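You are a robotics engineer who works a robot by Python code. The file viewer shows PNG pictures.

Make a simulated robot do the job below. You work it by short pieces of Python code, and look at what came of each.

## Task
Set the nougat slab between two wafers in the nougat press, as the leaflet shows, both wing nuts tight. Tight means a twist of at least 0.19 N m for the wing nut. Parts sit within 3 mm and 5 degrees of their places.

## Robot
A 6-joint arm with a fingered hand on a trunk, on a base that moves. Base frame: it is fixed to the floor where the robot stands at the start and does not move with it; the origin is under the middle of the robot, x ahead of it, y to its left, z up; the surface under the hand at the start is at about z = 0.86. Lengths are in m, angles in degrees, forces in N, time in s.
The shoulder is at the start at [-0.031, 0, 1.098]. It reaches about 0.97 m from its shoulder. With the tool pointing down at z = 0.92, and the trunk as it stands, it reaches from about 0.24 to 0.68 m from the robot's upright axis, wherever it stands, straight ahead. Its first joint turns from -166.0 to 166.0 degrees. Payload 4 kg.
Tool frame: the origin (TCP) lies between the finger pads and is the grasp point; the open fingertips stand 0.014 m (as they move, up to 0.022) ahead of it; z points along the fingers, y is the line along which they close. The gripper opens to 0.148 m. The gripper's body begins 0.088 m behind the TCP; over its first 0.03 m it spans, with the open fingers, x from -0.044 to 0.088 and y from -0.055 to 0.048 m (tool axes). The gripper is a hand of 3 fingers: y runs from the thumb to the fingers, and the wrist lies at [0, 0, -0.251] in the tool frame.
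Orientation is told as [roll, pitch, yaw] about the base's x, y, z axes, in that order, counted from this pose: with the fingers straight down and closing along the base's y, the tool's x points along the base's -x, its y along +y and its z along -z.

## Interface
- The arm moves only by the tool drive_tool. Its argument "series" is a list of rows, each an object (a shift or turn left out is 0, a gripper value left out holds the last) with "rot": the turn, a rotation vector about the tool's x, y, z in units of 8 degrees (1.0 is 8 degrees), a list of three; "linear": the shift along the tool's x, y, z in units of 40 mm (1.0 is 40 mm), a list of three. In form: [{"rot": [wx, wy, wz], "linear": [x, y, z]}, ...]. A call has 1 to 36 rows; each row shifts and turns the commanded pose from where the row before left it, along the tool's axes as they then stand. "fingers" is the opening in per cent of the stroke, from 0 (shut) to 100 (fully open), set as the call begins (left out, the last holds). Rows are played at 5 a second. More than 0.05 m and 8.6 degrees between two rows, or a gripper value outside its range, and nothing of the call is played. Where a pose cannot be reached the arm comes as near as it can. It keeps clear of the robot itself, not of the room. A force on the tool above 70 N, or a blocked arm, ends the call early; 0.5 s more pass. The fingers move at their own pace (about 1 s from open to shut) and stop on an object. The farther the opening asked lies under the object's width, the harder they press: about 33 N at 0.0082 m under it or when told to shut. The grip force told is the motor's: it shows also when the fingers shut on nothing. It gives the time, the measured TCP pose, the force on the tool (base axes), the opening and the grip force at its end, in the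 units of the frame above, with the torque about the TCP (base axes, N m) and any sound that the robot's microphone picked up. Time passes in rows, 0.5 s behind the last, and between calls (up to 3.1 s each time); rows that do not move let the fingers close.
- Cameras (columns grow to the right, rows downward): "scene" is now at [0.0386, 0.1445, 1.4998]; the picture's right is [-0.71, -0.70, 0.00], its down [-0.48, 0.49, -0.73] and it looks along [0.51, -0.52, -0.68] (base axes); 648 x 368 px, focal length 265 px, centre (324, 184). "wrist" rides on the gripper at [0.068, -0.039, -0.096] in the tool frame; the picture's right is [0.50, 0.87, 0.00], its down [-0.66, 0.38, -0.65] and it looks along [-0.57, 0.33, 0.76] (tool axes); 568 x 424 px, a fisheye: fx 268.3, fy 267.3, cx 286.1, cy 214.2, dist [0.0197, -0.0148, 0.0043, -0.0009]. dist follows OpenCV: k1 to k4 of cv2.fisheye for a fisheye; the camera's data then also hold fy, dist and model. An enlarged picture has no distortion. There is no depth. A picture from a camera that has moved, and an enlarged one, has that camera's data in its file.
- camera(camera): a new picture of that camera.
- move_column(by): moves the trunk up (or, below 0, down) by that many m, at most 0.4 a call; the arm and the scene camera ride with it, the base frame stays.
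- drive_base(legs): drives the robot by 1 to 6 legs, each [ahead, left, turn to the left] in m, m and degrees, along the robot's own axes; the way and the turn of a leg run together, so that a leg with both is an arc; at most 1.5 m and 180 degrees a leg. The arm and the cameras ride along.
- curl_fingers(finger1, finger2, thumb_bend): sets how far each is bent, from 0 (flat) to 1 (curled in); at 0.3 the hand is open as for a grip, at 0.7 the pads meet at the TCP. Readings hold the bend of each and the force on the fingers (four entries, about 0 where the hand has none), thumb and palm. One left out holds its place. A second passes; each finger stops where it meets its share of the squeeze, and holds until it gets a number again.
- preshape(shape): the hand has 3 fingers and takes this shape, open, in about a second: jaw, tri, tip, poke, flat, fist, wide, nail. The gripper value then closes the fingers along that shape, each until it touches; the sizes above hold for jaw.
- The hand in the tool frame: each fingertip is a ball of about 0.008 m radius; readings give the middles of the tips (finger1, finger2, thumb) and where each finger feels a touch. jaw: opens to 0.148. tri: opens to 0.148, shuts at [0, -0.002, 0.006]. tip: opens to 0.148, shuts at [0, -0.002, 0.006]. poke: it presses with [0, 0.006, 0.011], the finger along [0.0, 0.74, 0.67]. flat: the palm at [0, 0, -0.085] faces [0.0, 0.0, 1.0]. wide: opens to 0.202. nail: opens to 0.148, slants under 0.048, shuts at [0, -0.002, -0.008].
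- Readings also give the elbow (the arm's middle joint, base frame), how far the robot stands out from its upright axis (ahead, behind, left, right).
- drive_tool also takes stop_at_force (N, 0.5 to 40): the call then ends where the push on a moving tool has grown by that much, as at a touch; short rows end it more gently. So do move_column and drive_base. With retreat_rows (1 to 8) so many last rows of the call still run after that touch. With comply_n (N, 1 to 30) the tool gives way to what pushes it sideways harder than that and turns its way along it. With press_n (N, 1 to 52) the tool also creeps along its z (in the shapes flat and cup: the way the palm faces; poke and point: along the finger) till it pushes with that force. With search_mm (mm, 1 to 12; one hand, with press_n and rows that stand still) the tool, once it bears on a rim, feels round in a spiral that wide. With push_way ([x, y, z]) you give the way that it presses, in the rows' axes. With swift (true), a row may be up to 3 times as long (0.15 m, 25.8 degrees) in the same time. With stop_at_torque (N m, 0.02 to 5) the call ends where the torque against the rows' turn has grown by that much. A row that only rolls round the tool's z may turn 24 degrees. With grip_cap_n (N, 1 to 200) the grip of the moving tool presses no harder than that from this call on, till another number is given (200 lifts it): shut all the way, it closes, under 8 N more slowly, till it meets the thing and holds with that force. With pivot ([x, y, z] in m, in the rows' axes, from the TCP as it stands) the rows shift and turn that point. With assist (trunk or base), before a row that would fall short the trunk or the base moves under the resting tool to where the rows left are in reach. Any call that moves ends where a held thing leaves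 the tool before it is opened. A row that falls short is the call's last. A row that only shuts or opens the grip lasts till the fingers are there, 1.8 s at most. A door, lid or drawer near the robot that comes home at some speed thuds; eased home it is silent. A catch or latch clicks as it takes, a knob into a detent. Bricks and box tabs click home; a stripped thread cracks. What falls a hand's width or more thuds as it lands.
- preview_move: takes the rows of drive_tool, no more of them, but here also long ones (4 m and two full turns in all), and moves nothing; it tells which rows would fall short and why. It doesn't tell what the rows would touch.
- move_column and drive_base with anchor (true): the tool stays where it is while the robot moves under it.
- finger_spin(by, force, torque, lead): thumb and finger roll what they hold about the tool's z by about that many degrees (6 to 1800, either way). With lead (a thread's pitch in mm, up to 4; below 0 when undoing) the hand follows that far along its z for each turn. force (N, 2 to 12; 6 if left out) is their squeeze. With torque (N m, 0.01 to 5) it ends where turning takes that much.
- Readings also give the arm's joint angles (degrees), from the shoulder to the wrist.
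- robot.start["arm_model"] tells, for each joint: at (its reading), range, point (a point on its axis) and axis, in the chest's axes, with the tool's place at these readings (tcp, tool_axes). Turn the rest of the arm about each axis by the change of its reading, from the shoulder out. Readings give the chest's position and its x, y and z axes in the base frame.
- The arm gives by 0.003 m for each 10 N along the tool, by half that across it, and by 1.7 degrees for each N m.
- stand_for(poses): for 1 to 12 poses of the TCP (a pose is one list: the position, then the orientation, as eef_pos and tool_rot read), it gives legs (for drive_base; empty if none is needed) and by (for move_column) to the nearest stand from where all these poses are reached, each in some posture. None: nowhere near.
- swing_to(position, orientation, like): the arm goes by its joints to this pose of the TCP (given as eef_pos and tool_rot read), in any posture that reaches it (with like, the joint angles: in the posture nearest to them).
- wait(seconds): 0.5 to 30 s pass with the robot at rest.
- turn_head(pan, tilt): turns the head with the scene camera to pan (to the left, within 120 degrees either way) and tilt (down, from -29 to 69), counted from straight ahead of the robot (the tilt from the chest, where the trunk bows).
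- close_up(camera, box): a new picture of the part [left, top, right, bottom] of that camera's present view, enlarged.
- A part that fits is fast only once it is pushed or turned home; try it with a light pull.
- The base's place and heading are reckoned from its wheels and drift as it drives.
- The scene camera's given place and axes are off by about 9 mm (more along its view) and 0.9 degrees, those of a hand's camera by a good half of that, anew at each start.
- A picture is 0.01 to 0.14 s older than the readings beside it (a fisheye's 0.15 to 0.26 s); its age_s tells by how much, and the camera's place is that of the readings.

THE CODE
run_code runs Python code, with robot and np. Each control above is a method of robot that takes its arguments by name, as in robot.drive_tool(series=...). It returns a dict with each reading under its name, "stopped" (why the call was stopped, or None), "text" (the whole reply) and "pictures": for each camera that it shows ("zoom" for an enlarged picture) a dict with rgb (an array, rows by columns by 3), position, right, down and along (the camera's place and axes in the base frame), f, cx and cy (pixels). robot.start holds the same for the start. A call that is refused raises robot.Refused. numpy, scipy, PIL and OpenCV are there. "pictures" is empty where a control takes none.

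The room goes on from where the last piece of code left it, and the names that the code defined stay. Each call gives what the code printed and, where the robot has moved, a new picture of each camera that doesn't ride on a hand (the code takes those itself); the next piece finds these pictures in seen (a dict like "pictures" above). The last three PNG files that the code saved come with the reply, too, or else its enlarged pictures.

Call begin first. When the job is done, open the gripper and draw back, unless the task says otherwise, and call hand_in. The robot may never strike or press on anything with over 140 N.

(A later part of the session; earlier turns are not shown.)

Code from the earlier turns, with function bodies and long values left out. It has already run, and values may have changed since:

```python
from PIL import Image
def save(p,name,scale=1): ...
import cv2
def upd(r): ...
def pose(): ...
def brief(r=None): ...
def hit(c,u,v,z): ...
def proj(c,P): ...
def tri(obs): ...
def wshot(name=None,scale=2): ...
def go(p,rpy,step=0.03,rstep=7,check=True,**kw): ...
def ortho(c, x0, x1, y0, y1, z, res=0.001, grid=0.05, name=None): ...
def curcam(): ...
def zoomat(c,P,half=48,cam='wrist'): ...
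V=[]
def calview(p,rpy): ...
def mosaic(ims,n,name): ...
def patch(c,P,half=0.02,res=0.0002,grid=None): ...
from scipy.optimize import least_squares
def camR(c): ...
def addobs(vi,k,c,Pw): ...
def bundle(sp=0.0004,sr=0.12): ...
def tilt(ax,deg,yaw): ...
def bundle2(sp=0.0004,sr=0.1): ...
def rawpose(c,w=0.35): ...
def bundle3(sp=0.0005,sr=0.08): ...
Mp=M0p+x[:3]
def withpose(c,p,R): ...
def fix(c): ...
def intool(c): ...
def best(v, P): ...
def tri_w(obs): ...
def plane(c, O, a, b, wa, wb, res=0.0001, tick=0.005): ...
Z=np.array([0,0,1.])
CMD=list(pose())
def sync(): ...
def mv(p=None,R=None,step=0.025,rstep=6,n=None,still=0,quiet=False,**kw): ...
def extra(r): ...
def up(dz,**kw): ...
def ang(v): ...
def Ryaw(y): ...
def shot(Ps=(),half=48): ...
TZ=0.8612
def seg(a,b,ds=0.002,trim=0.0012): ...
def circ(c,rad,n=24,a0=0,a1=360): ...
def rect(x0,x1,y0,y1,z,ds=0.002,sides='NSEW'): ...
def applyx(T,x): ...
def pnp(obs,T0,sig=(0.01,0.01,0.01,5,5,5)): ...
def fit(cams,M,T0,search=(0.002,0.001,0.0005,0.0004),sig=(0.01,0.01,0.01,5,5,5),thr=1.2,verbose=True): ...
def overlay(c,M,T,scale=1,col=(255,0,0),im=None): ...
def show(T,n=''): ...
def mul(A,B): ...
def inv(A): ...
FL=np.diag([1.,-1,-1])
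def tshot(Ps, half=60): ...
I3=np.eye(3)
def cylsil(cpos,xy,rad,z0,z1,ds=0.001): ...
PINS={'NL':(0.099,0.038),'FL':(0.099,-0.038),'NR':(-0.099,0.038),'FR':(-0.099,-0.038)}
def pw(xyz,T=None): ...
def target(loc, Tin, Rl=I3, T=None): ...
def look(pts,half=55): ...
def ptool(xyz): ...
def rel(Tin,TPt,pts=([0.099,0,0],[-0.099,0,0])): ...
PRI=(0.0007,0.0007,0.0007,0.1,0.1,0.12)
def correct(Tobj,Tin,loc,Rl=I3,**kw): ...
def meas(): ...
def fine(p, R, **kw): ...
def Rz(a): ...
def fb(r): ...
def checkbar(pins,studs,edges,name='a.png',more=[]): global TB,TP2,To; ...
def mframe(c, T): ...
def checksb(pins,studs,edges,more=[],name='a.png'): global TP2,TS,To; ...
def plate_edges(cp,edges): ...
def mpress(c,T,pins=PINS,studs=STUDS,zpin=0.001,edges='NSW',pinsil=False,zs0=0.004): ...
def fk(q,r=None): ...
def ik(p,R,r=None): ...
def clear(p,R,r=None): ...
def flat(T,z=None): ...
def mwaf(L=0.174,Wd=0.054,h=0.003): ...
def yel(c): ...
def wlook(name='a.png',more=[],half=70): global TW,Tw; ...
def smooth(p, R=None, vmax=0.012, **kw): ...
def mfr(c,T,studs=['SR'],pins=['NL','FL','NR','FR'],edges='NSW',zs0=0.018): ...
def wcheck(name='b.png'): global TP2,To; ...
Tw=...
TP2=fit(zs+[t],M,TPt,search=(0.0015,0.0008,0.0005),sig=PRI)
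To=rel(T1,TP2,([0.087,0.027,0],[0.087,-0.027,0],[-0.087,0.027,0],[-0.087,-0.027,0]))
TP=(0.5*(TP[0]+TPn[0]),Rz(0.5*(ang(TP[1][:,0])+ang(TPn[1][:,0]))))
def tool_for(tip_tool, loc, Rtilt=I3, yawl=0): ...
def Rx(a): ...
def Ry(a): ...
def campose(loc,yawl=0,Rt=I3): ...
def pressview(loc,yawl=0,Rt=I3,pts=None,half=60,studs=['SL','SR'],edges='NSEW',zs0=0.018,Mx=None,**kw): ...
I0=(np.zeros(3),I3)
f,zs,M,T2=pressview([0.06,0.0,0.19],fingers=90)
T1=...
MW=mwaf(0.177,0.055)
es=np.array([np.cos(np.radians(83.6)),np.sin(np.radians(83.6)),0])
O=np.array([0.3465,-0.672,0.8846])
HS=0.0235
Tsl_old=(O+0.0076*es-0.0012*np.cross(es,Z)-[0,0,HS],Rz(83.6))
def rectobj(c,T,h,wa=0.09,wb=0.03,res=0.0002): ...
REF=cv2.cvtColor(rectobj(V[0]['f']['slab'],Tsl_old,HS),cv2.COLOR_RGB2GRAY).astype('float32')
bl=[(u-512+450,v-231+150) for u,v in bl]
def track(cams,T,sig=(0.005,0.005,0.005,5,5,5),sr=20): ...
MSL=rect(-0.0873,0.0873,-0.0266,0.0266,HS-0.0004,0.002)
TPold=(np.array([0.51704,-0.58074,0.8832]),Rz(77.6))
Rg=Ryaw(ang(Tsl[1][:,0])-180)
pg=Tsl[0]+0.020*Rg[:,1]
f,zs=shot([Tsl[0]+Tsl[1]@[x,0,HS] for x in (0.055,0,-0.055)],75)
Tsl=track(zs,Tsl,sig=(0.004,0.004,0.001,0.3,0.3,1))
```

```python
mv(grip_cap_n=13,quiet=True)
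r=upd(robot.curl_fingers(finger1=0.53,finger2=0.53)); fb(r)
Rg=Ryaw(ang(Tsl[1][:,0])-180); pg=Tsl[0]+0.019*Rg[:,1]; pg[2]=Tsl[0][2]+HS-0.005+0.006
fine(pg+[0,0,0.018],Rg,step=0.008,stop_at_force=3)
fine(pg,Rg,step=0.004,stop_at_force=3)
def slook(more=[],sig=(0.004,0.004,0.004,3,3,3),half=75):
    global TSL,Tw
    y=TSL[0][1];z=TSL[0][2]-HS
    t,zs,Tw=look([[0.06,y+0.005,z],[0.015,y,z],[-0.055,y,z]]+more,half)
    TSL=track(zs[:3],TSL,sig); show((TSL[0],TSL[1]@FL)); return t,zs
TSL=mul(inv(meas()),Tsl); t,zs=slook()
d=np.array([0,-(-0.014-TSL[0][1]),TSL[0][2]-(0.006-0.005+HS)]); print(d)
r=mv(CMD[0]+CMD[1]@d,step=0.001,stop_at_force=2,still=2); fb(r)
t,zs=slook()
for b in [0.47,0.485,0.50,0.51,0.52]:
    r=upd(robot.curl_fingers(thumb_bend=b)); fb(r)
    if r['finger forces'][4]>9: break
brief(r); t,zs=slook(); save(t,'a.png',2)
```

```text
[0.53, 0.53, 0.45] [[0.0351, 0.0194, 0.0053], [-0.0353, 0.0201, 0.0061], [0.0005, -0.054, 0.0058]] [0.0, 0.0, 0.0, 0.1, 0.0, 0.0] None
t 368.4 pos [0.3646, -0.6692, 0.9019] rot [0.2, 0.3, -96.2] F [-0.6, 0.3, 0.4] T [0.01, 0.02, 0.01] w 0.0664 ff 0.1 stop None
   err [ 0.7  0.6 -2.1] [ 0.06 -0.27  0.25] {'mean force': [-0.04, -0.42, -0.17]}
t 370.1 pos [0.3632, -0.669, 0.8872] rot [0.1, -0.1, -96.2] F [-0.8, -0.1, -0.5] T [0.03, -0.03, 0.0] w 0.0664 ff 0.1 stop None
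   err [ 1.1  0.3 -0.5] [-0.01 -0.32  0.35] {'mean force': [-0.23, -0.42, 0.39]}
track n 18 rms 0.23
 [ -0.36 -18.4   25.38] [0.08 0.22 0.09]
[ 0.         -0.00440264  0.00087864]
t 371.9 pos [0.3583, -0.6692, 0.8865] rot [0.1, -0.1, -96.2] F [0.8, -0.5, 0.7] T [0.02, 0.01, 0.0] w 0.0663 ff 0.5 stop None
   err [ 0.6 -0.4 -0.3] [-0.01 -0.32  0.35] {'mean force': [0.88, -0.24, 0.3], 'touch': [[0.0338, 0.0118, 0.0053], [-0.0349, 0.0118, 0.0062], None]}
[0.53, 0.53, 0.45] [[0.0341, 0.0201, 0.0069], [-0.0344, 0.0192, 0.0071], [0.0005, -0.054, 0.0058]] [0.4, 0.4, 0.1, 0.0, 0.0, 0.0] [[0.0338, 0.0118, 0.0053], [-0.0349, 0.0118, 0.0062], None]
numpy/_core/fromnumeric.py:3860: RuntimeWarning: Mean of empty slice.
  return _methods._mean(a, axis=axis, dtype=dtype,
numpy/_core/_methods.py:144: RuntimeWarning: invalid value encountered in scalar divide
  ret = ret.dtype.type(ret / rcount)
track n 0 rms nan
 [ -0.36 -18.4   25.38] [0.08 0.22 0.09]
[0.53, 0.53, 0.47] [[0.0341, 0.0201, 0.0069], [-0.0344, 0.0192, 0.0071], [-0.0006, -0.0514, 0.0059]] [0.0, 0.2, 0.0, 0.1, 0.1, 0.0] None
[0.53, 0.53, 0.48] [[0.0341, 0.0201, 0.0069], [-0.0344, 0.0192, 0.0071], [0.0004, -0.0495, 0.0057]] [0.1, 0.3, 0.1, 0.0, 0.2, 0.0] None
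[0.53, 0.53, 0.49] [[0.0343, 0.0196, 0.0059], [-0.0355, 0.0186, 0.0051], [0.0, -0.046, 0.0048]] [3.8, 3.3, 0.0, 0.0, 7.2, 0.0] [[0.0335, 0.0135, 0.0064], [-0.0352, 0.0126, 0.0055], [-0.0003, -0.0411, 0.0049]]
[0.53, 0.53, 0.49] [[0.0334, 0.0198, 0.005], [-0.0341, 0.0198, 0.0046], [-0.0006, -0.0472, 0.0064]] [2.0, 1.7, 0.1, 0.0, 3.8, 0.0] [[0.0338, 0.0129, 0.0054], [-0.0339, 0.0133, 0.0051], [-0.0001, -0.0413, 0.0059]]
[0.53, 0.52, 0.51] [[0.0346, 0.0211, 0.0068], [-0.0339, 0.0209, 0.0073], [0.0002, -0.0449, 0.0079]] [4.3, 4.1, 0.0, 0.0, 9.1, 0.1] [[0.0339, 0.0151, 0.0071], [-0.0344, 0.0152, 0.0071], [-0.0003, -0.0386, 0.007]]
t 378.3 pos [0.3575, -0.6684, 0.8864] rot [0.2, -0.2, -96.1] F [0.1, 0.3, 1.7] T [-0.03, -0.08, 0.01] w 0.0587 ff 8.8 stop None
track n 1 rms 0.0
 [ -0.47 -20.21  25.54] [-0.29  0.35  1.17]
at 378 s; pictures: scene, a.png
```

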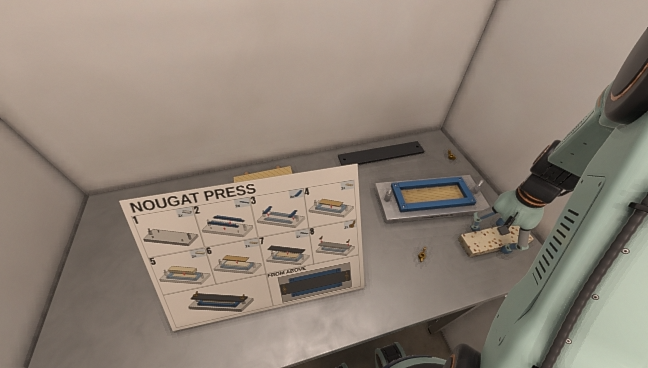

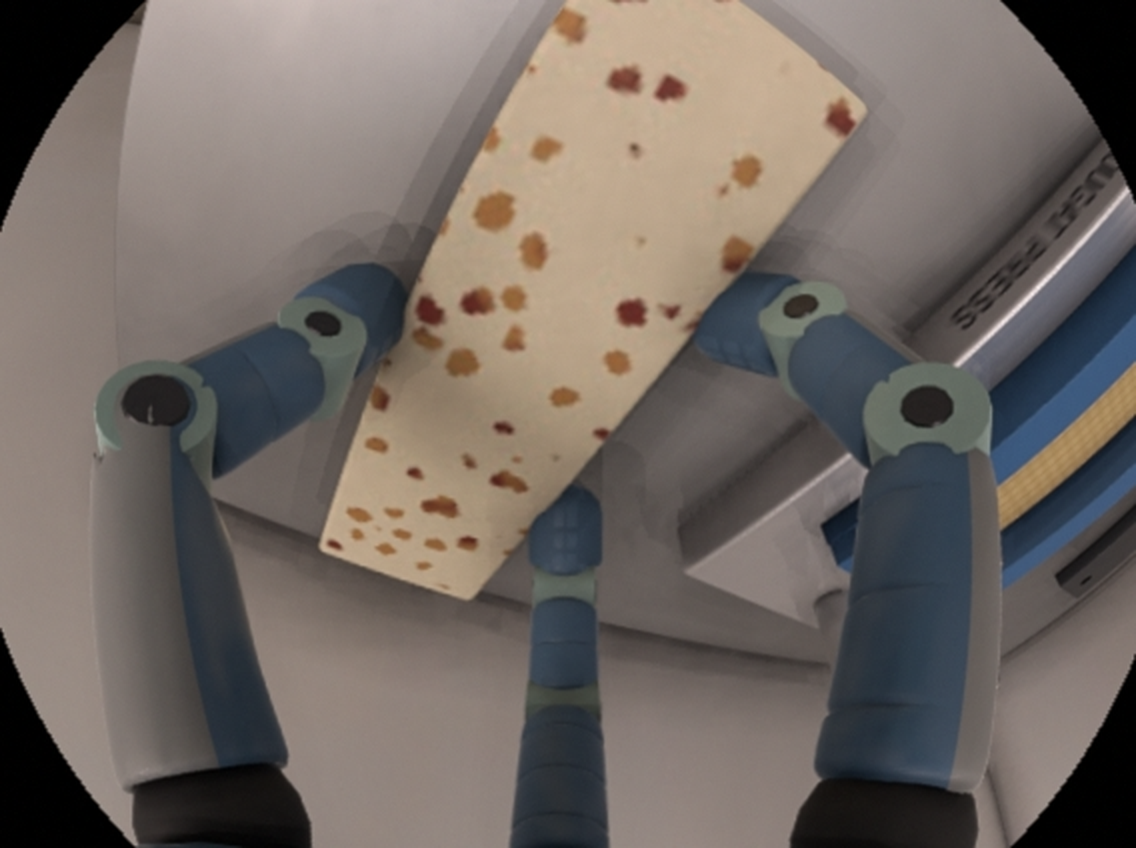

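```python
TSL=(np.array([-0.0004,-0.0122,0.0245]),FL); t,zs=slook()
r=up(0.008,step=0.002,still=2); fb(r); t,zs=slook()
r=upd(robot.wait(seconds=3)); fb(r); print(r['mean force']); t,zs=slook()
Image.fromarray(overlay(t,MSL,TSL,2)).save('a.png')
```

```text
track n 18 rms 0.24
 [ -0.23 -11.99  25.92] [ 0.72  0.27 -0.23]
t 379.9 pos [0.3563, -0.6682, 0.8944] rot [0.0, -0.2, -96.3] F [-0.3, -0.4, -2.9] T [0.03, -0.01, 0.01] w 0.0587 ff 8.4 stop None
   err [-1.4  0.6 -0.4] [-0.1  -0.21  0.25] {'mean force': [-0.01, -0.28, -1.88], 'touch': [[0.0338, 0.0147, 0.0073], [-0.0337, 0.0141, 0.0066], [0.0003, -0.0384, 0.0075]]}
[0.52, 0.52, 0.51] [[0.0346, 0.0211, 0.0068], [-0.0338, 0.0209, 0.0089], [-0.0005, -0.0451, 0.0071]] [4.6, 4.2, 0.0, 0.0, 8.6, 0.0] [[0.0338, 0.0147, 0.0073], [-0.0337, 0.0141, 0.0066], [0.0003, -0.0384, 0.0075]]
track n 18 rms 0.22
 [ -0.36 -11.77  26.23] [1.12 0.45 0.12]
[0.52, 0.52, 0.51] [[0.0346, 0.0211, 0.0068], [-0.0338, 0.0209, 0.0089], [-0.0005, -0.0451, 0.0071]] [4.6, 4.1, 0.1, 0.0, 8.7, 0.0] [[0.0341, 0.0151, 0.0079], [-0.0339, 0.0155, 0.0071], [-0.0002, -0.0396, 0.0072]]
[0.12, 0.0, -2.36]
track n 18 rms 0.22
 [ -0.35 -11.78  26.23] [1.14 0.45 0.13]
at 383 s; pictures: scene, a.png
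```

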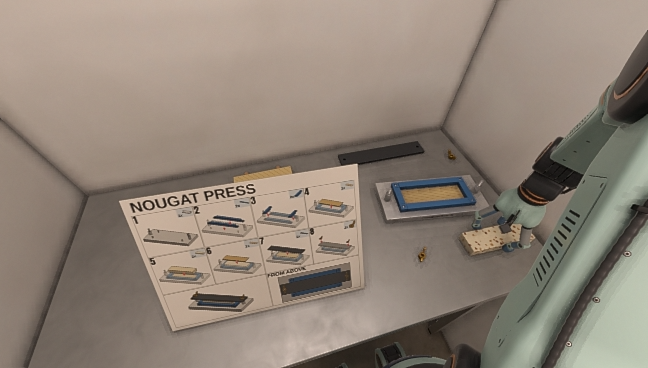

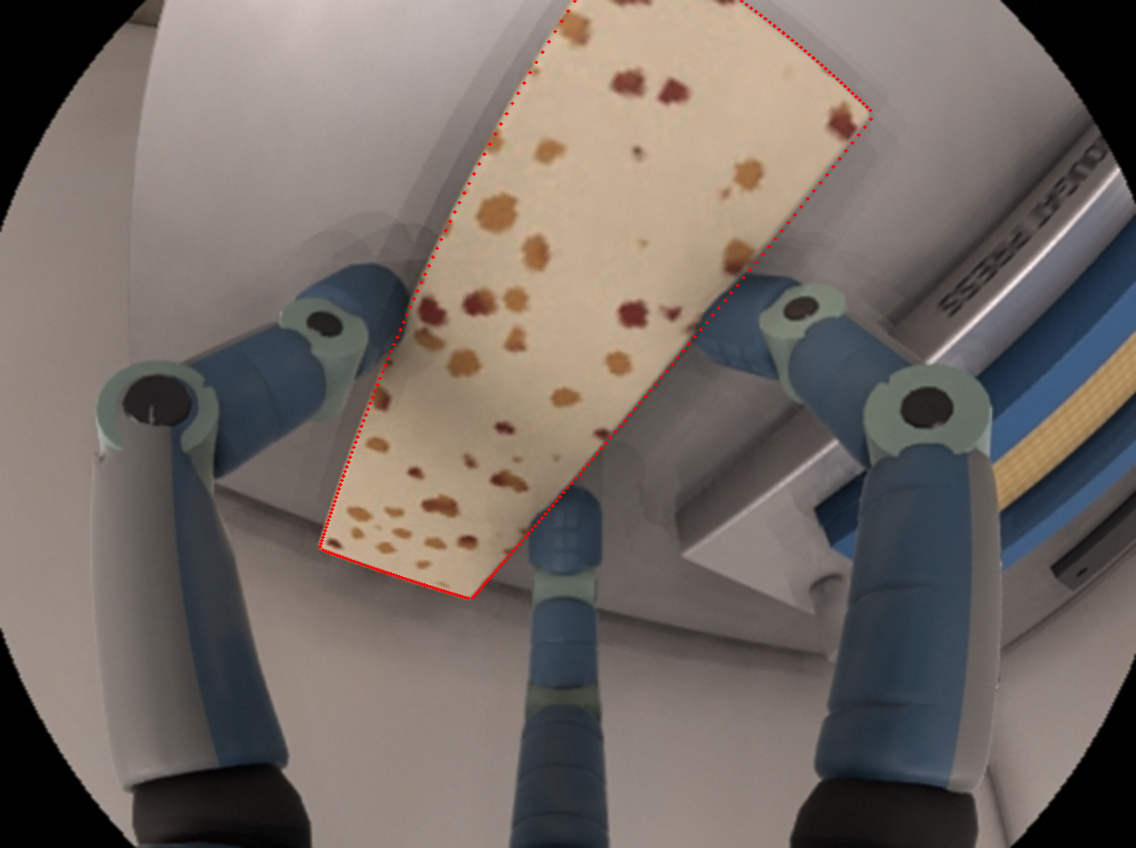

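```python
def scheck(name='b.png'):
    global TP2,To
    t,zs=slook(more=[ptool([-0.125,0,0.03]),ptool([0.09,-0.04,0.016]),ptool([0.0,0.05,0.016]),ptool([-0.09,0.045,0.016])],half=65)
    TPt=mul(inv(Tw),TP); M=mfr(t,TPt)
    # leave out what the held thing hides
    M=M[unhidden(t,M,TPt,TSL,0.089,0.029,[0,0.012,HS])]
    TP2=fit(zs+[t],M,TPt,search=(0.0015,0.0008,0.0005),sig=PRI)
    To=rel(TSL,TP2,([0.0875,0.027,0],[0.0875,-0.027,0],[-0.0875,0.027,0],[-0.0875,-0.027,0]))
    mosaic([overlay(z,M,TP2,col=(0,255,0),im=overlay(z,MSL,TSL)) for z in zs[:1]+zs[2:]],3,name)
    Image.fromarray(overlay(t,M,TP2,2,col=(0,255,0),im=overlay(t,MSL,TSL,2))).save('a.png')
    return t,zs
def unhidden(c,M,T,Tob,hx,hy,hs):
    P=T[0]+M[:,:3]@T[1].T; Q=(P-Tob[0])@Tob[1]; o=Tob[1].T@(c['position']-Tob[0]); ok=np.ones(len(M),bool)
    for h in hs:
        s=(h-o[2])/(Q[:,2]-o[2]); X=o+s[:,None]*(Q-o); ok&=~((s<1)&(abs(X[:,0])<hx)&(abs(X[:,1])<hy))
    return ok
r=smooth([0.365,-0.64,0.965],vmax=0.012)
p,R=target([0,0,0.058],TSL)
if not r['stopped']: r=smooth(p,R,vmax=0.016)
fb(r)
p,R=target([0,0,0.023],TSL); pm,Rm=meas()
if not r['stopped']: r=smooth(CMD[0]+p-pm,R@Rm.T@CMD[1],vmax=0.008)
fb(r); t,zs=scheck()
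```

```text
t 385.4 pos [0.3644, -0.6405, 0.9646] rot [-0.4, -0.2, -96.2] F [-0.1, -0.5, -2.4] T [0.01, -0.04, 0.01] w 0.0587 ff 8.4 stop None
t 389.3 pos [0.5269, -0.5849, 0.9683] rot [1.4, -0.7, -102.2] F [0.1, 1.2, -1.8] T [0.01, -0.01, -0.05] w 0.0587 ff 8.3 stop None
[0.53, 0.52, 0.51] [[0.0346, 0.0211, 0.0068], [-0.0338, 0.0209, 0.0089], [-0.0005, -0.0451, 0.0071]] [4.6, 4.1, 0.0, 0.0, 8.8, 0.1] [[0.0344, 0.0143, 0.0071], [-0.0341, 0.0146, 0.0075], [0.0, -0.0389, 0.0073]]
t 391.2 pos [0.5266, -0.5856, 0.931] rot [1.0, -0.3, -102.0] F [-0.1, -0.2, -2.2] T [0.01, -0.05, -0.03] w 0.0587 ff 8.5 stop None
[0.53, 0.52, 0.51] [[0.0346, 0.0211, 0.0068], [-0.0338, 0.0209, 0.0089], [-0.0005, -0.0451, 0.0071]] [4.5, 4.0, 0.0, 0.0, 8.7, 0.1] [[0.0341, 0.0154, 0.0073], [-0.0342, 0.0154, 0.0079], [-0.0003, -0.0396, 0.0063]]
track n 18 rms 0.26
 [ -0.46 -11.66  26.55] [1.05 0.38 0.1 ]
fit n 917 of 635 median res 0.74 inl 0.79 dx mm [-0.17 -0.01 -0.21] deg [-0.09  0.1  -0.19]
obj in press [-0.57  0.13 21.17] [ 0.05 -0.    0.04]
    [86.91 27.18 21.2 ]
    [ 86.95 -26.82  21.15]
    [-88.09  27.07  21.2 ]
    [-88.05 -26.93  21.15]
at 391 s; pictures: scene, b.png, a.png
```

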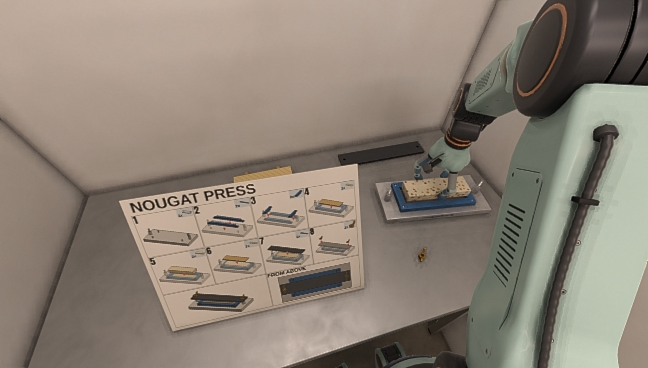

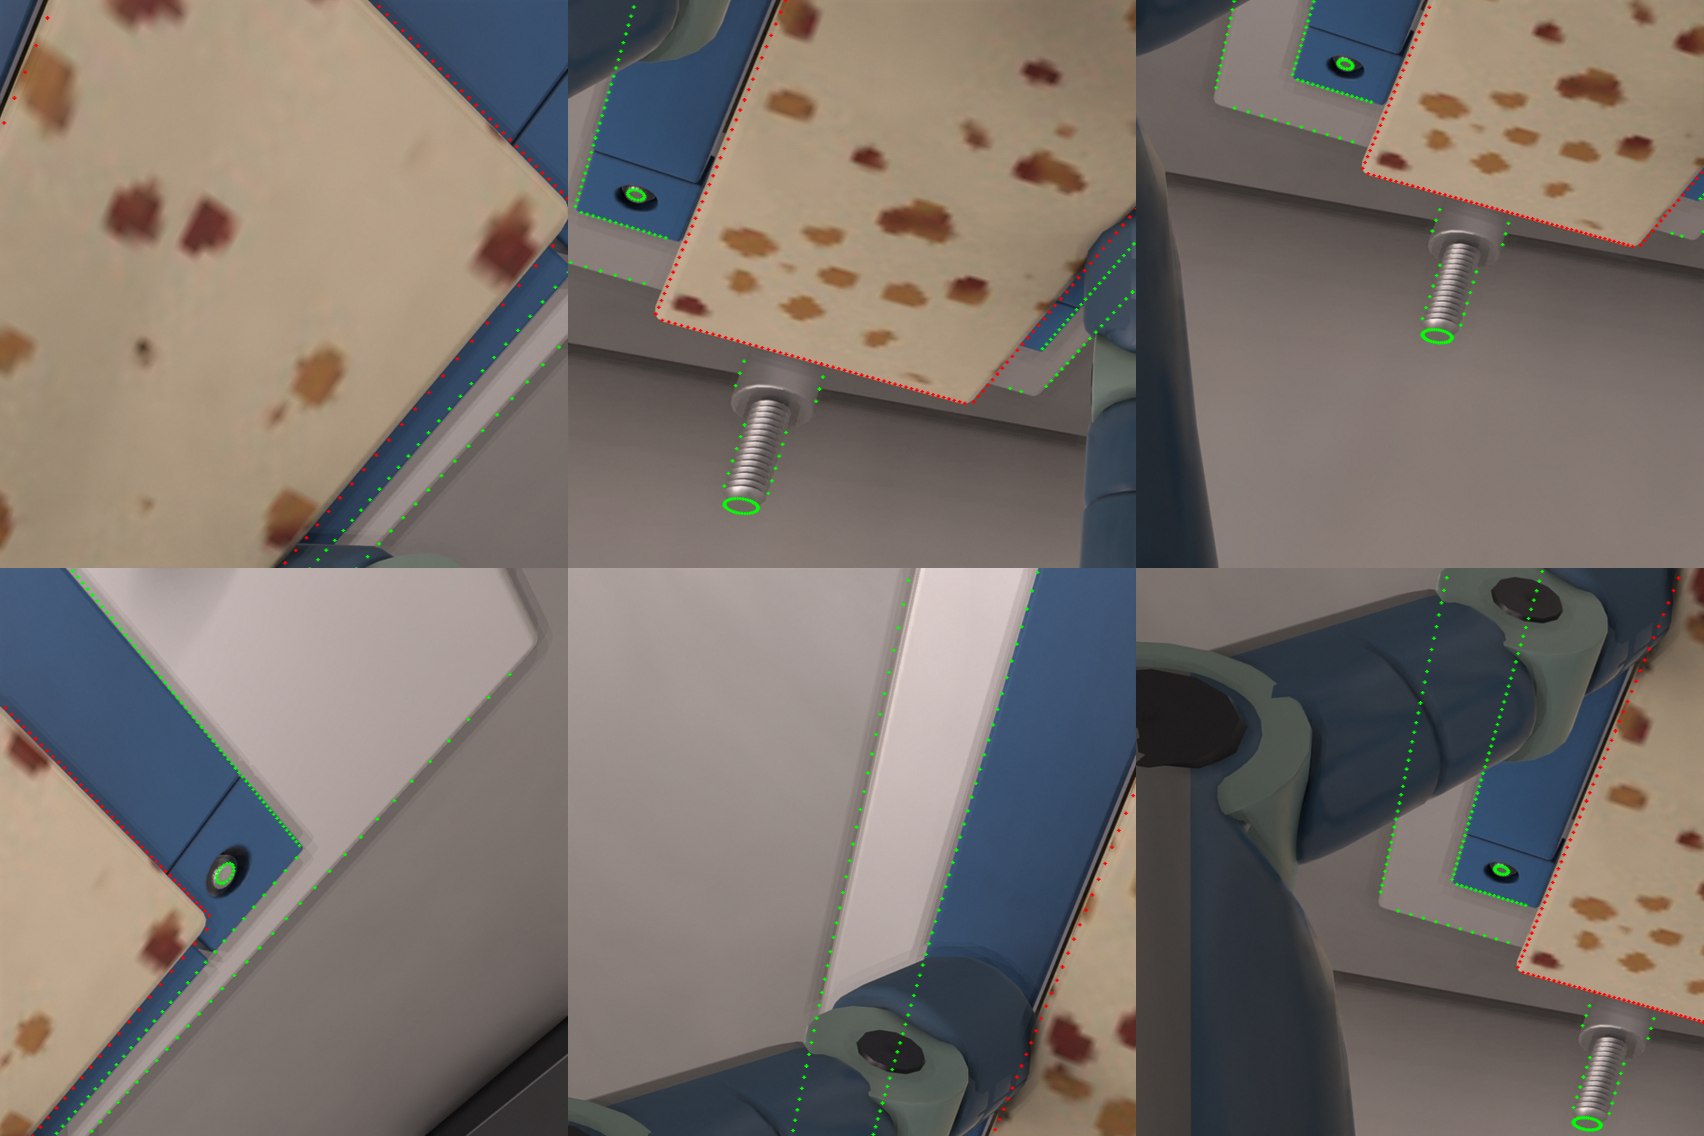

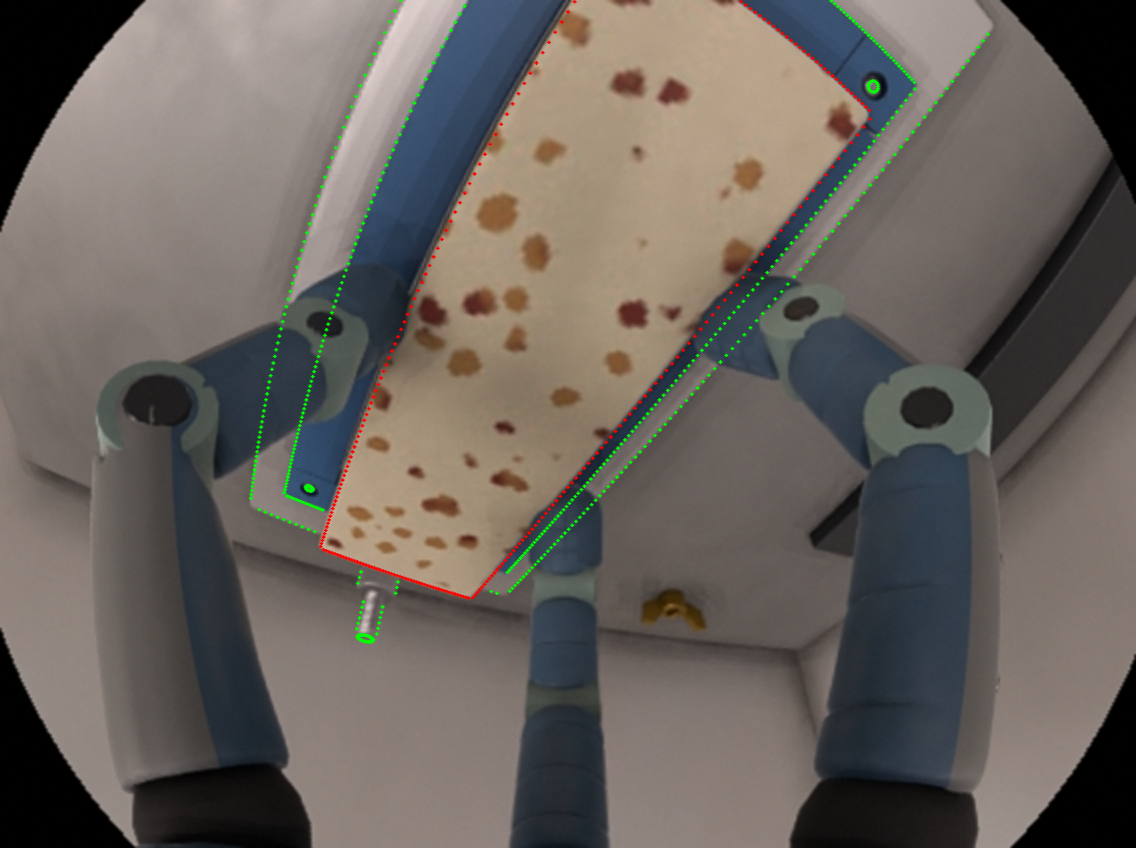

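```python
r=correct(To,TSL,[0,0,0.011],still=2,step=0.0012,stop_at_force=2.5); fb(r)
t,zs=scheck()
if not r['stopped']:
    r=correct(To,TSL,[0,0,0.001],still=2,step=0.0008,stop_at_force=2.5); fb(r)
    t,zs=scheck()
```

```text
t 393.6 pos [0.5277, -0.5843, 0.9211] rot [1.0, -0.3, -102.0] F [0.6, 0.2, -2.8] T [0.0, -0.03, 0.04] w 0.0587 ff 8.3 stop None
   err [ 0.9  0.7 -0.8] [-0.09  0.    0.29] {'mean force': [-0.44, 0.1, -2.51], 'touch': [[0.0345, 0.0148, 0.0069], [-0.0336, 0.0153, 0.0079], [-0.0005, -0.0387, 0.0062]]}
[0.53, 0.52, 0.51] [[0.0346, 0.0211, 0.0068], [-0.0338, 0.0209, 0.0089], [-0.0005, -0.0451, 0.0071]] [4.5, 4.1, 0.1, 0.0, 8.8, 0.0] [[0.0345, 0.0148, 0.0069], [-0.0336, 0.0153, 0.0079], [-0.0005, -0.0387, 0.0062]]
track n 18 rms 0.24
 [ -0.46 -11.67  26.56] [1.07 0.39 0.1 ]
fit n 1021 of 671 median res 0.88 inl 0.79 dx mm [-0.55 -0.54 -0.26] deg [-0.13  0.01 -0.18]
obj in press [ 1.24 -0.97 10.97] [ 0.13 -0.1   0.06]
    [88.71 26.12 11.19]
    [ 88.76 -27.88  11.07]
    [-86.29  25.94  10.88]
    [-86.24 -28.06  10.75]
RESYNC
t 396.2 pos [0.5265, -0.5842, 0.9163] rot [1.0, -0.3, -102.0] F [0.8, -0.3, -2.8] T [-0.03, -0.05, -0.04] w 0.0591 ff 8.5 stop stopped in row 10: the force on the tool changed by as much as was asked; the commanded pose now lies on the row's line, as far along as the tool got
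   err [0.9 1.7 4.4] [0.04 0.11 0.35] {'touch': [[0.0356, 0.0148, 0.0052], [-0.0344, 0.0172, 0.0064], [0.0009, -0.0382, 0.0062]], 'stopped in row 10': "the force on the tool changed by as much as was asked; the commanded pose now lies on the row's line, as far along as the tool got"}
[0.52, 0.52, 0.51] [[0.0364, 0.0206, 0.0048], [-0.0335, 0.0227, 0.0067], [0.0, -0.0427, 0.0066]] [3.8, 4.3, 0.0, 0.0, 8.0, 0.0] [[0.0356, 0.0148, 0.0052], [-0.0344, 0.0172, 0.0064], [0.0009, -0.0382, 0.0062]]
track n 17 rms 0.26
 [  0.13 -11.87  25.95] [0.66 1.44 0.39]
fit n 1062 of 692 median res 0.9 inl 0.8 dx mm [ 0.33  0.44 -1.09] deg [-0.09  0.01 -0.16]
obj in press [1.2  1.19 5.73] [-0.27 -1.13 -0.22]
    [88.8  27.84  7.33]
    [ 88.58 -26.15   7.58]
    [-86.17  28.53   3.89]
    [-86.39 -25.47   4.14]
at 396 s; pictures: scene, b.png, a.png
```

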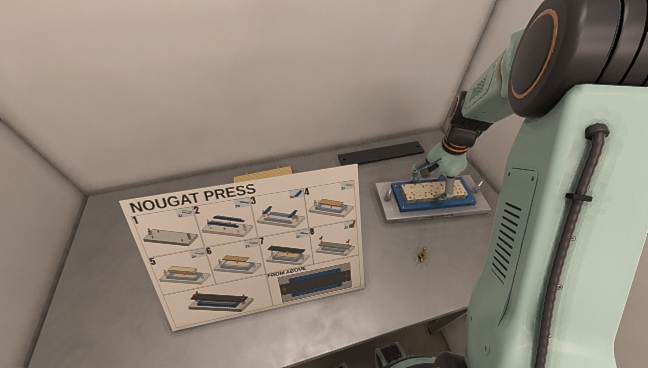

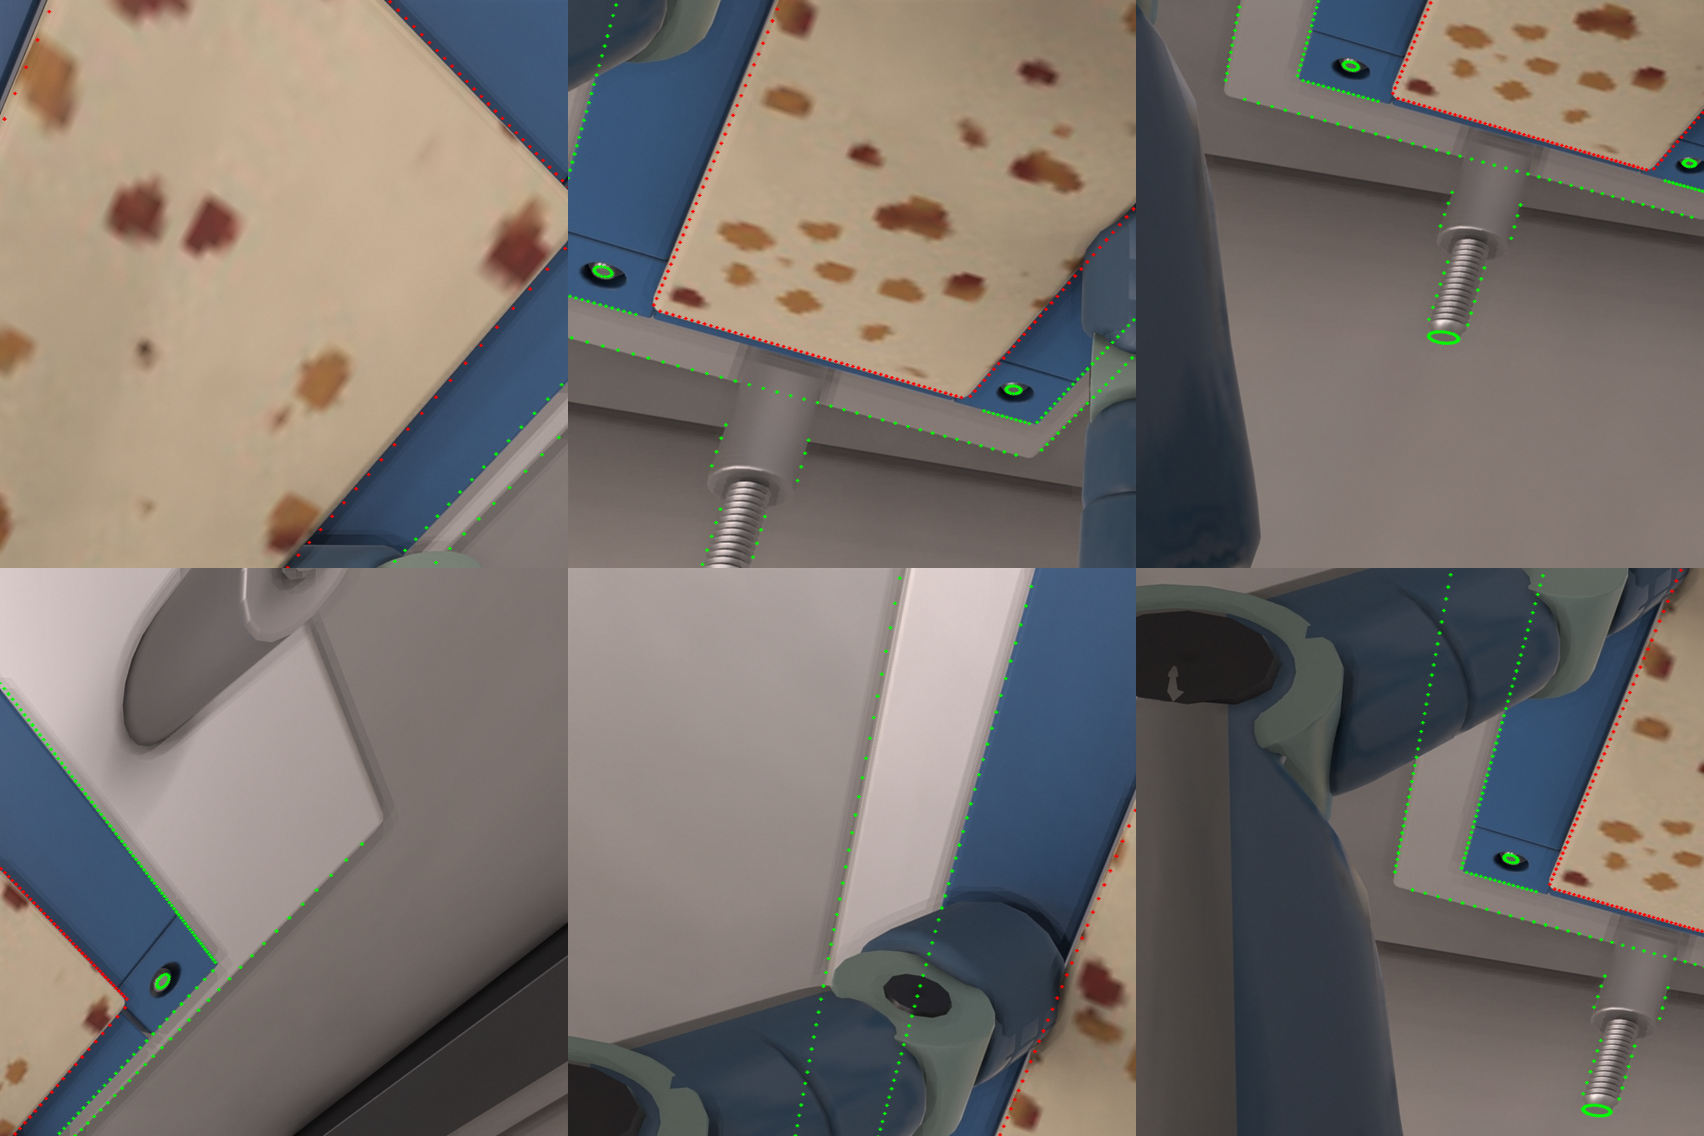

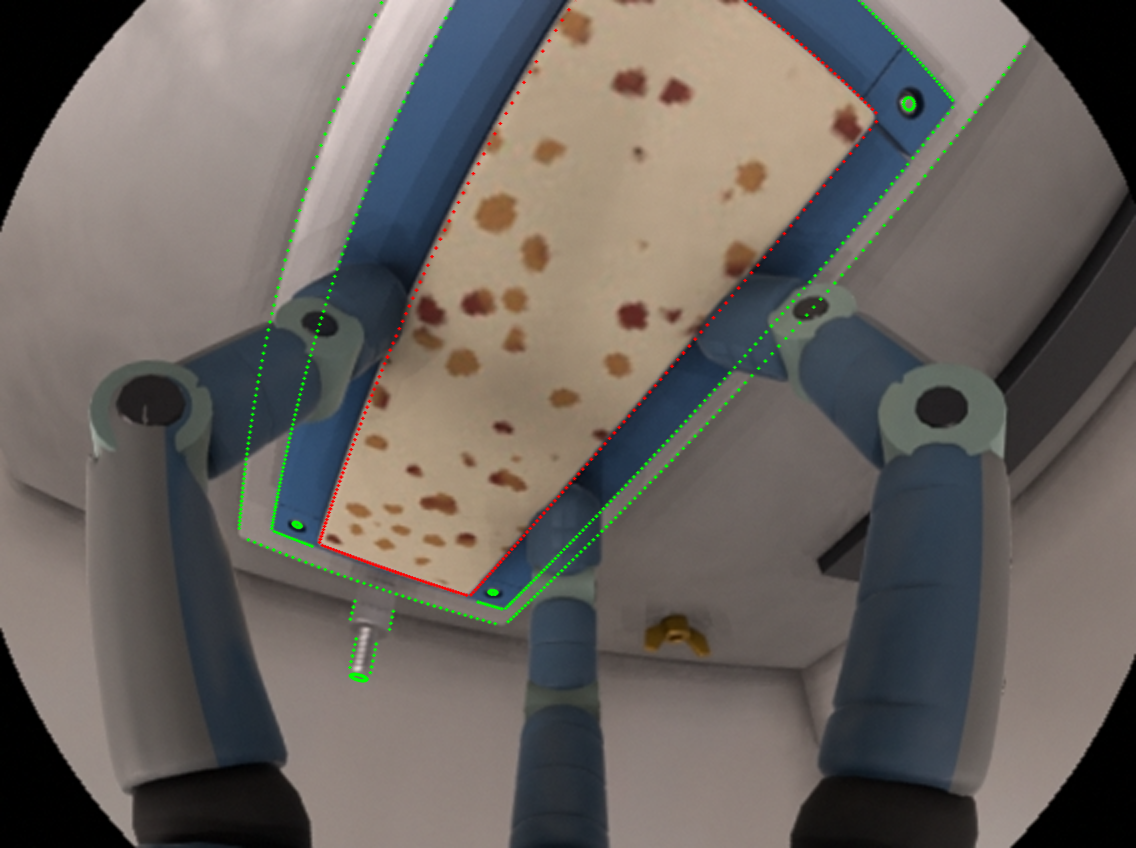

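```python
mv(CMD[0]+TP[1]@[-0.0011,-0.0009,0.0006],still=3); t,zs=scheck()
r=upd(robot.curl_fingers(finger1=0.50,finger2=0.50,thumb_bend=0.46)); fb(r); print(r['text'][-300:])
up(0.03,step=0.006)
f,zs,M,T2=pressview([0.085,0.0,0.20],fingers=90,pts=[[0.08,-0.02,0.02],[0.02,0.0,0.027],[-0.07,0,0.02],[-0.132,0,0.04],[0.06,0.04,0.01]],half=70); show(T2)
T1=track(zs,(np.array([0,0,0.003]),I3)); show(T1)
Image.fromarray(overlay(f,M,I0,2,col=(0,255,0),im=overlay(f,MSL,T1,2))).save('a.png')
```

```text
t 397.1 pos [0.5259, -0.5864, 0.9161] rot [1.1, -0.2, -102.2] F [-1.3, 0.0, -3.1] T [0.04, -0.02, -0.11] w 0.0586 ff 9.2 stop None
   err [-1.2 -0.9 -0.8] [ 0.08 -0.12 -0.2 ] {'mean force': [-1.34, 0.39, -2.38], 'touch': [[0.0362, 0.0162, 0.0057], [-0.0345, 0.0173, 0.006], [0.0001, -0.0378, 0.0061]]}
track n 17 rms 0.24
 [  0.59 -10.24  25.56] [ 1.11  0.87 -1.19]
fit n 1014 of 674 median res 0.87 inl 0.8 dx mm [-0.59  0.13 -0.86] deg [-0.22  0.04 -0.2 ]
obj in press [ 0.59 -0.9   6.43] [ 0.28 -0.57  1.14]
    [87.52 27.84  7.44]
    [ 88.61 -26.15   7.18]
    [-87.43  24.35   5.69]
    [-86.35 -29.64   5.43]
[0.5, 0.5, 0.46] [[0.0384, 0.0225, 0.0057], [-0.0388, 0.0242, 0.0059], [-0.0002, -0.0525, 0.0059]] [0.0, 0.3, 0.0, 0.0, 0.1, 0.0] [None, [-0.0389, 0.0163, 0.0067], None]
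4159, 1.3915]
trunk travel left (down, up): [-0.252, 0.065]
robot x, y, heading: [0.1318, -0.3101, 0.0]
stands out: [0.452, 0.292, 0.354, 0.357]
chest position: [0.07, -0.3087, 1.1048]
chest axes: [[0.9882, 0.0059, -0.1531], [-0.006, 1.0, 0.0], [0.1531, 0.0009, 0.9882]]
head pan, tilt: [-19.9, 50.0]
t 399.7 pos [0.5261, -0.5855, 0.9448] rot [1.1, -0.3, -102.0] F [-0.9, -0.1, -0.4] T [-0.01, 0.01, 0.03] w 0.0701 ff 0.1 stop None
   err [-1.  -0.  -2.1] [-0.02 -0.1   0.  ] {}
t 401.0 pos [0.5519, -0.5702, 0.9917] rot [0.0, -0.2, -102.6] F [-0.8, -0.6, -1.1] T [-0.02, 0.01, -0.01] w 0.1342 ff 0.0 stop None
   err [-1.7 -0.1 -1.4] [-0.2   0.04 -0.26] {'mean force': [0.47, 0.12, 0.36]}
fit n 382 of 458 median res 0.39 inl 0.92 dx mm [-0.26 -0.29 -0.29] deg [-0.38  0.12 -0.01]
 [ 515.47 -583.43  882.91] [4.000e-02 4.000e-01 7.764e+01]
track n 41 rms 0.14
 [0.67 0.32 3.72] [-0.02 -0.42  1.6 ]
at 401 s; pictures: scene, b.png, a.png
```

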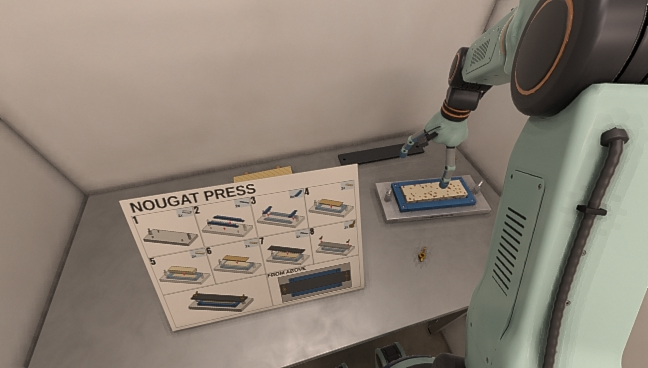

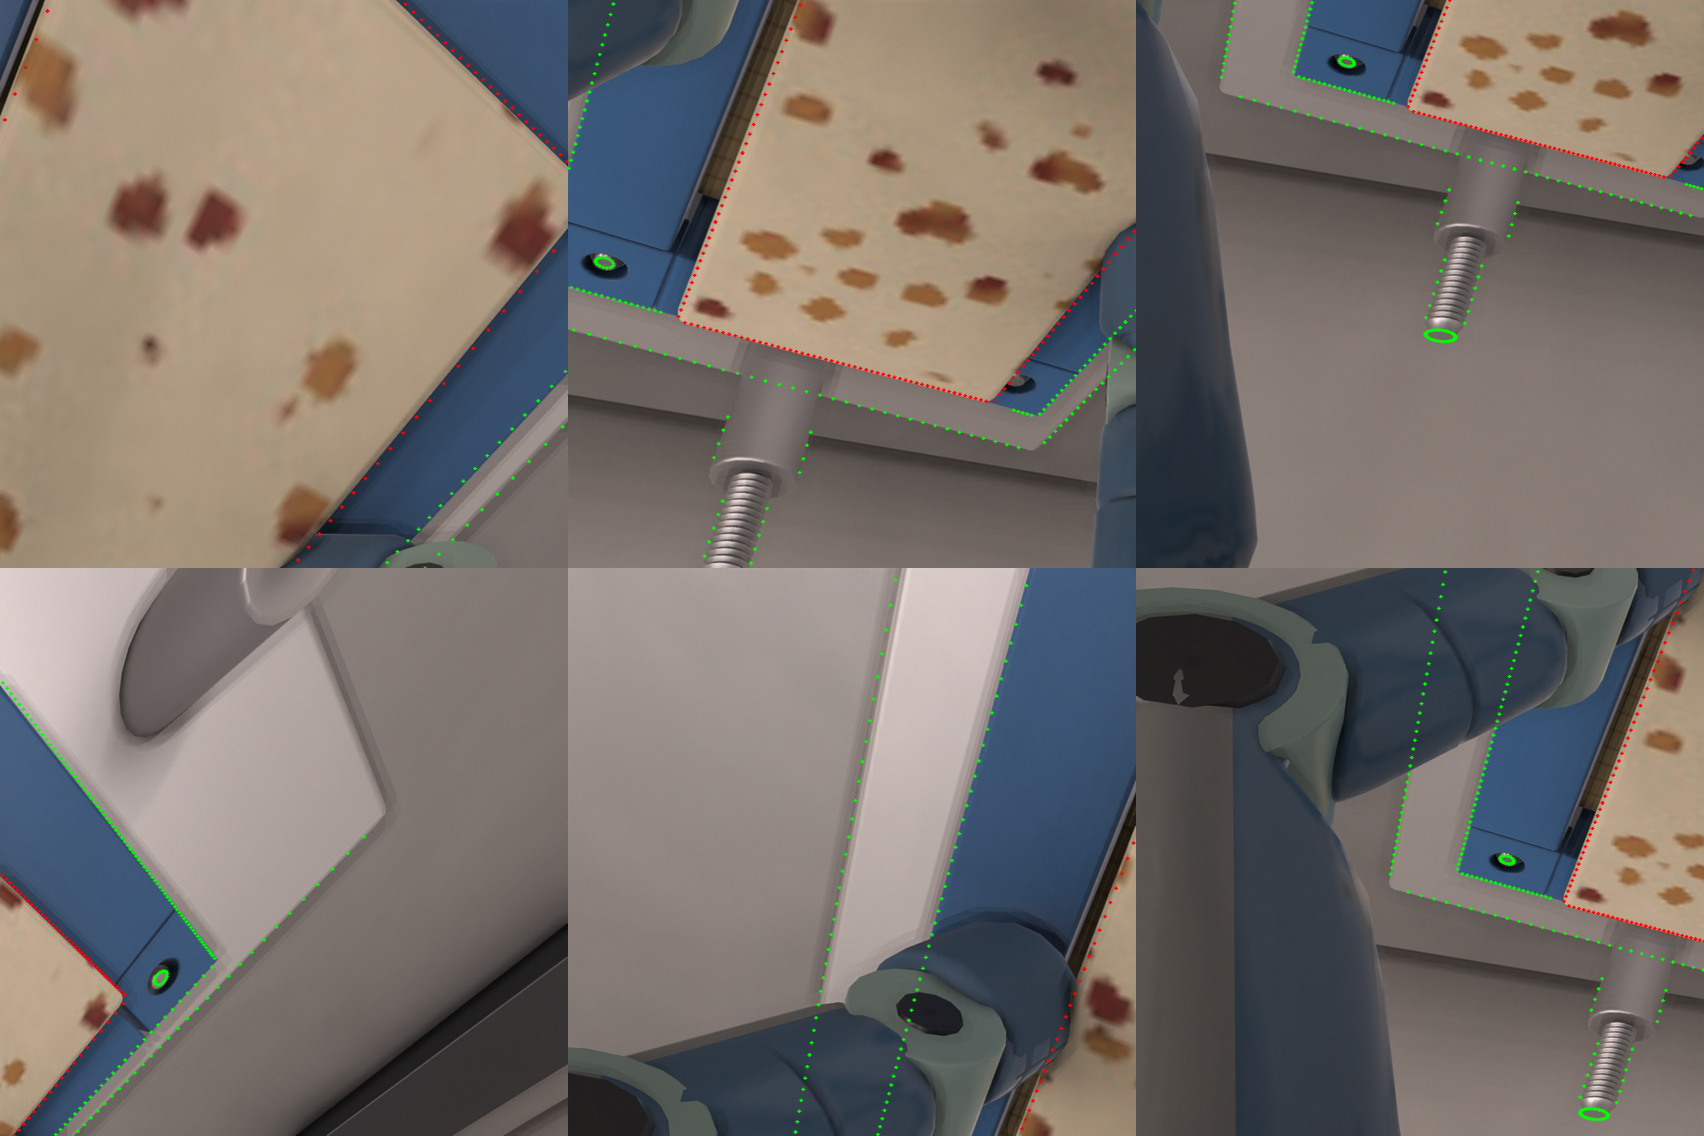

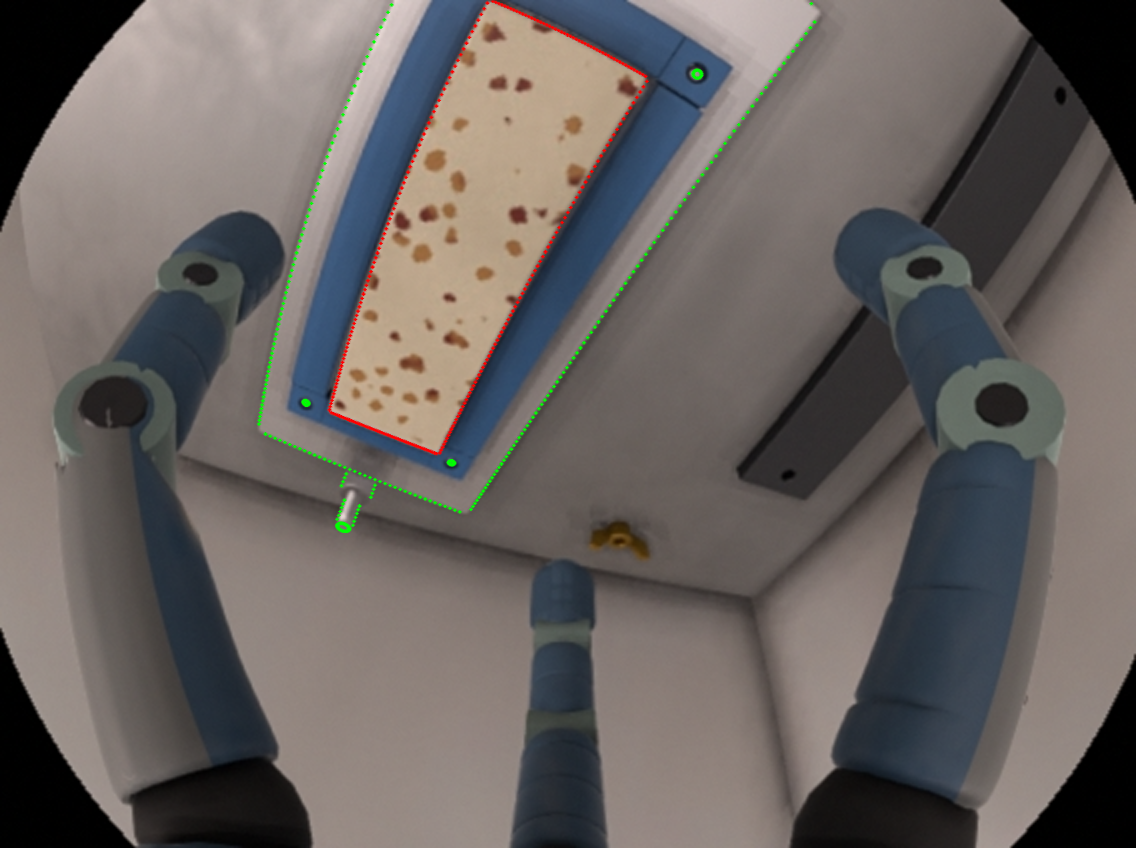

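```python
r=mv(grip_cap_n=6,fingers=66,still=3,quiet=True)
r=upd(robot.curl_fingers(finger1=0.50,finger2=0.50)); r=upd(robot.wait(seconds=1)); fb(r)
Tin=(np.array([0,-0.0175,0.006+0.0252-0.0037]),FL)
p,R=target([0,0,0.0037+0.012],Tin); fine(p,R,step=0.012)
p,R=target([0,0,0.0037],Tin); r=fine(p,R,step=0.003,stop_at_force=2); fb(r)
TSL=mul(mul(inv(meas()),TP),T1); t,zs=scheck()
show(inv(TP2),'tool in press')
```

```text
[0.5, 0.5, 0.45] [[0.0391, 0.0223, 0.0056], [-0.0392, 0.0227, 0.0062], [-0.0003, -0.0569, 0.0065]] [0.0, 0.0, 0.0, 0.0, 0.0, 0.1] None
t 406.7 pos [0.5345, -0.5855, 0.9256] rot [0.0, -0.2, -102.1] F [0.1, 0.5, -0.3] T [0.02, 0.0, 0.01] w 0.0731 ff 0.1 stop None
   err [ 0.3  0.9 -2.1] [-0.4   0.06  0.01] {'mean force': [0.27, -0.37, 0.16]}
t 408.6 pos [0.5317, -0.5874, 0.9153] rot [0.2, 0.3, -102.6] F [-0.1, 0.9, -1.3] T [-0.02, 0.03, 0.0] w 0.0731 ff 0.1 stop None
   err [-1.   0.  -0.5] [-0.15 -0.23 -0.26] {'mean force': [0.32, -0.09, 0.32]}
[0.5, 0.5, 0.45] [[0.0391, 0.0223, 0.0056], [-0.0389, 0.0229, 0.0053], [-0.0003, -0.0569, 0.0065]] [0.1, 0.1, 0.1, 0.0, 0.0, 0.1] None
track n 17 rms 0.26
 [  1.42 -16.49  28.26] [ 0.26 -0.22 -1.86]
fit n 1218 of 751 median res 0.89 inl 0.79 dx mm [ 0.12 -0.   -0.77] deg [-0.08  0.09 -0.19]
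obj in press [ 0.76 -0.03  3.06] [ 0.15 -0.05  1.45]
    [87.55 29.17  3.22]
    [ 88.91 -24.81   3.07]
    [-87.4   24.75   3.05]
    [-86.03 -29.23   2.91]
tool in press [ -0.92 -16.46  31.34] [179.9   -0.28  -0.41]
at 409 s; pictures: scene, b.png, a.png
```

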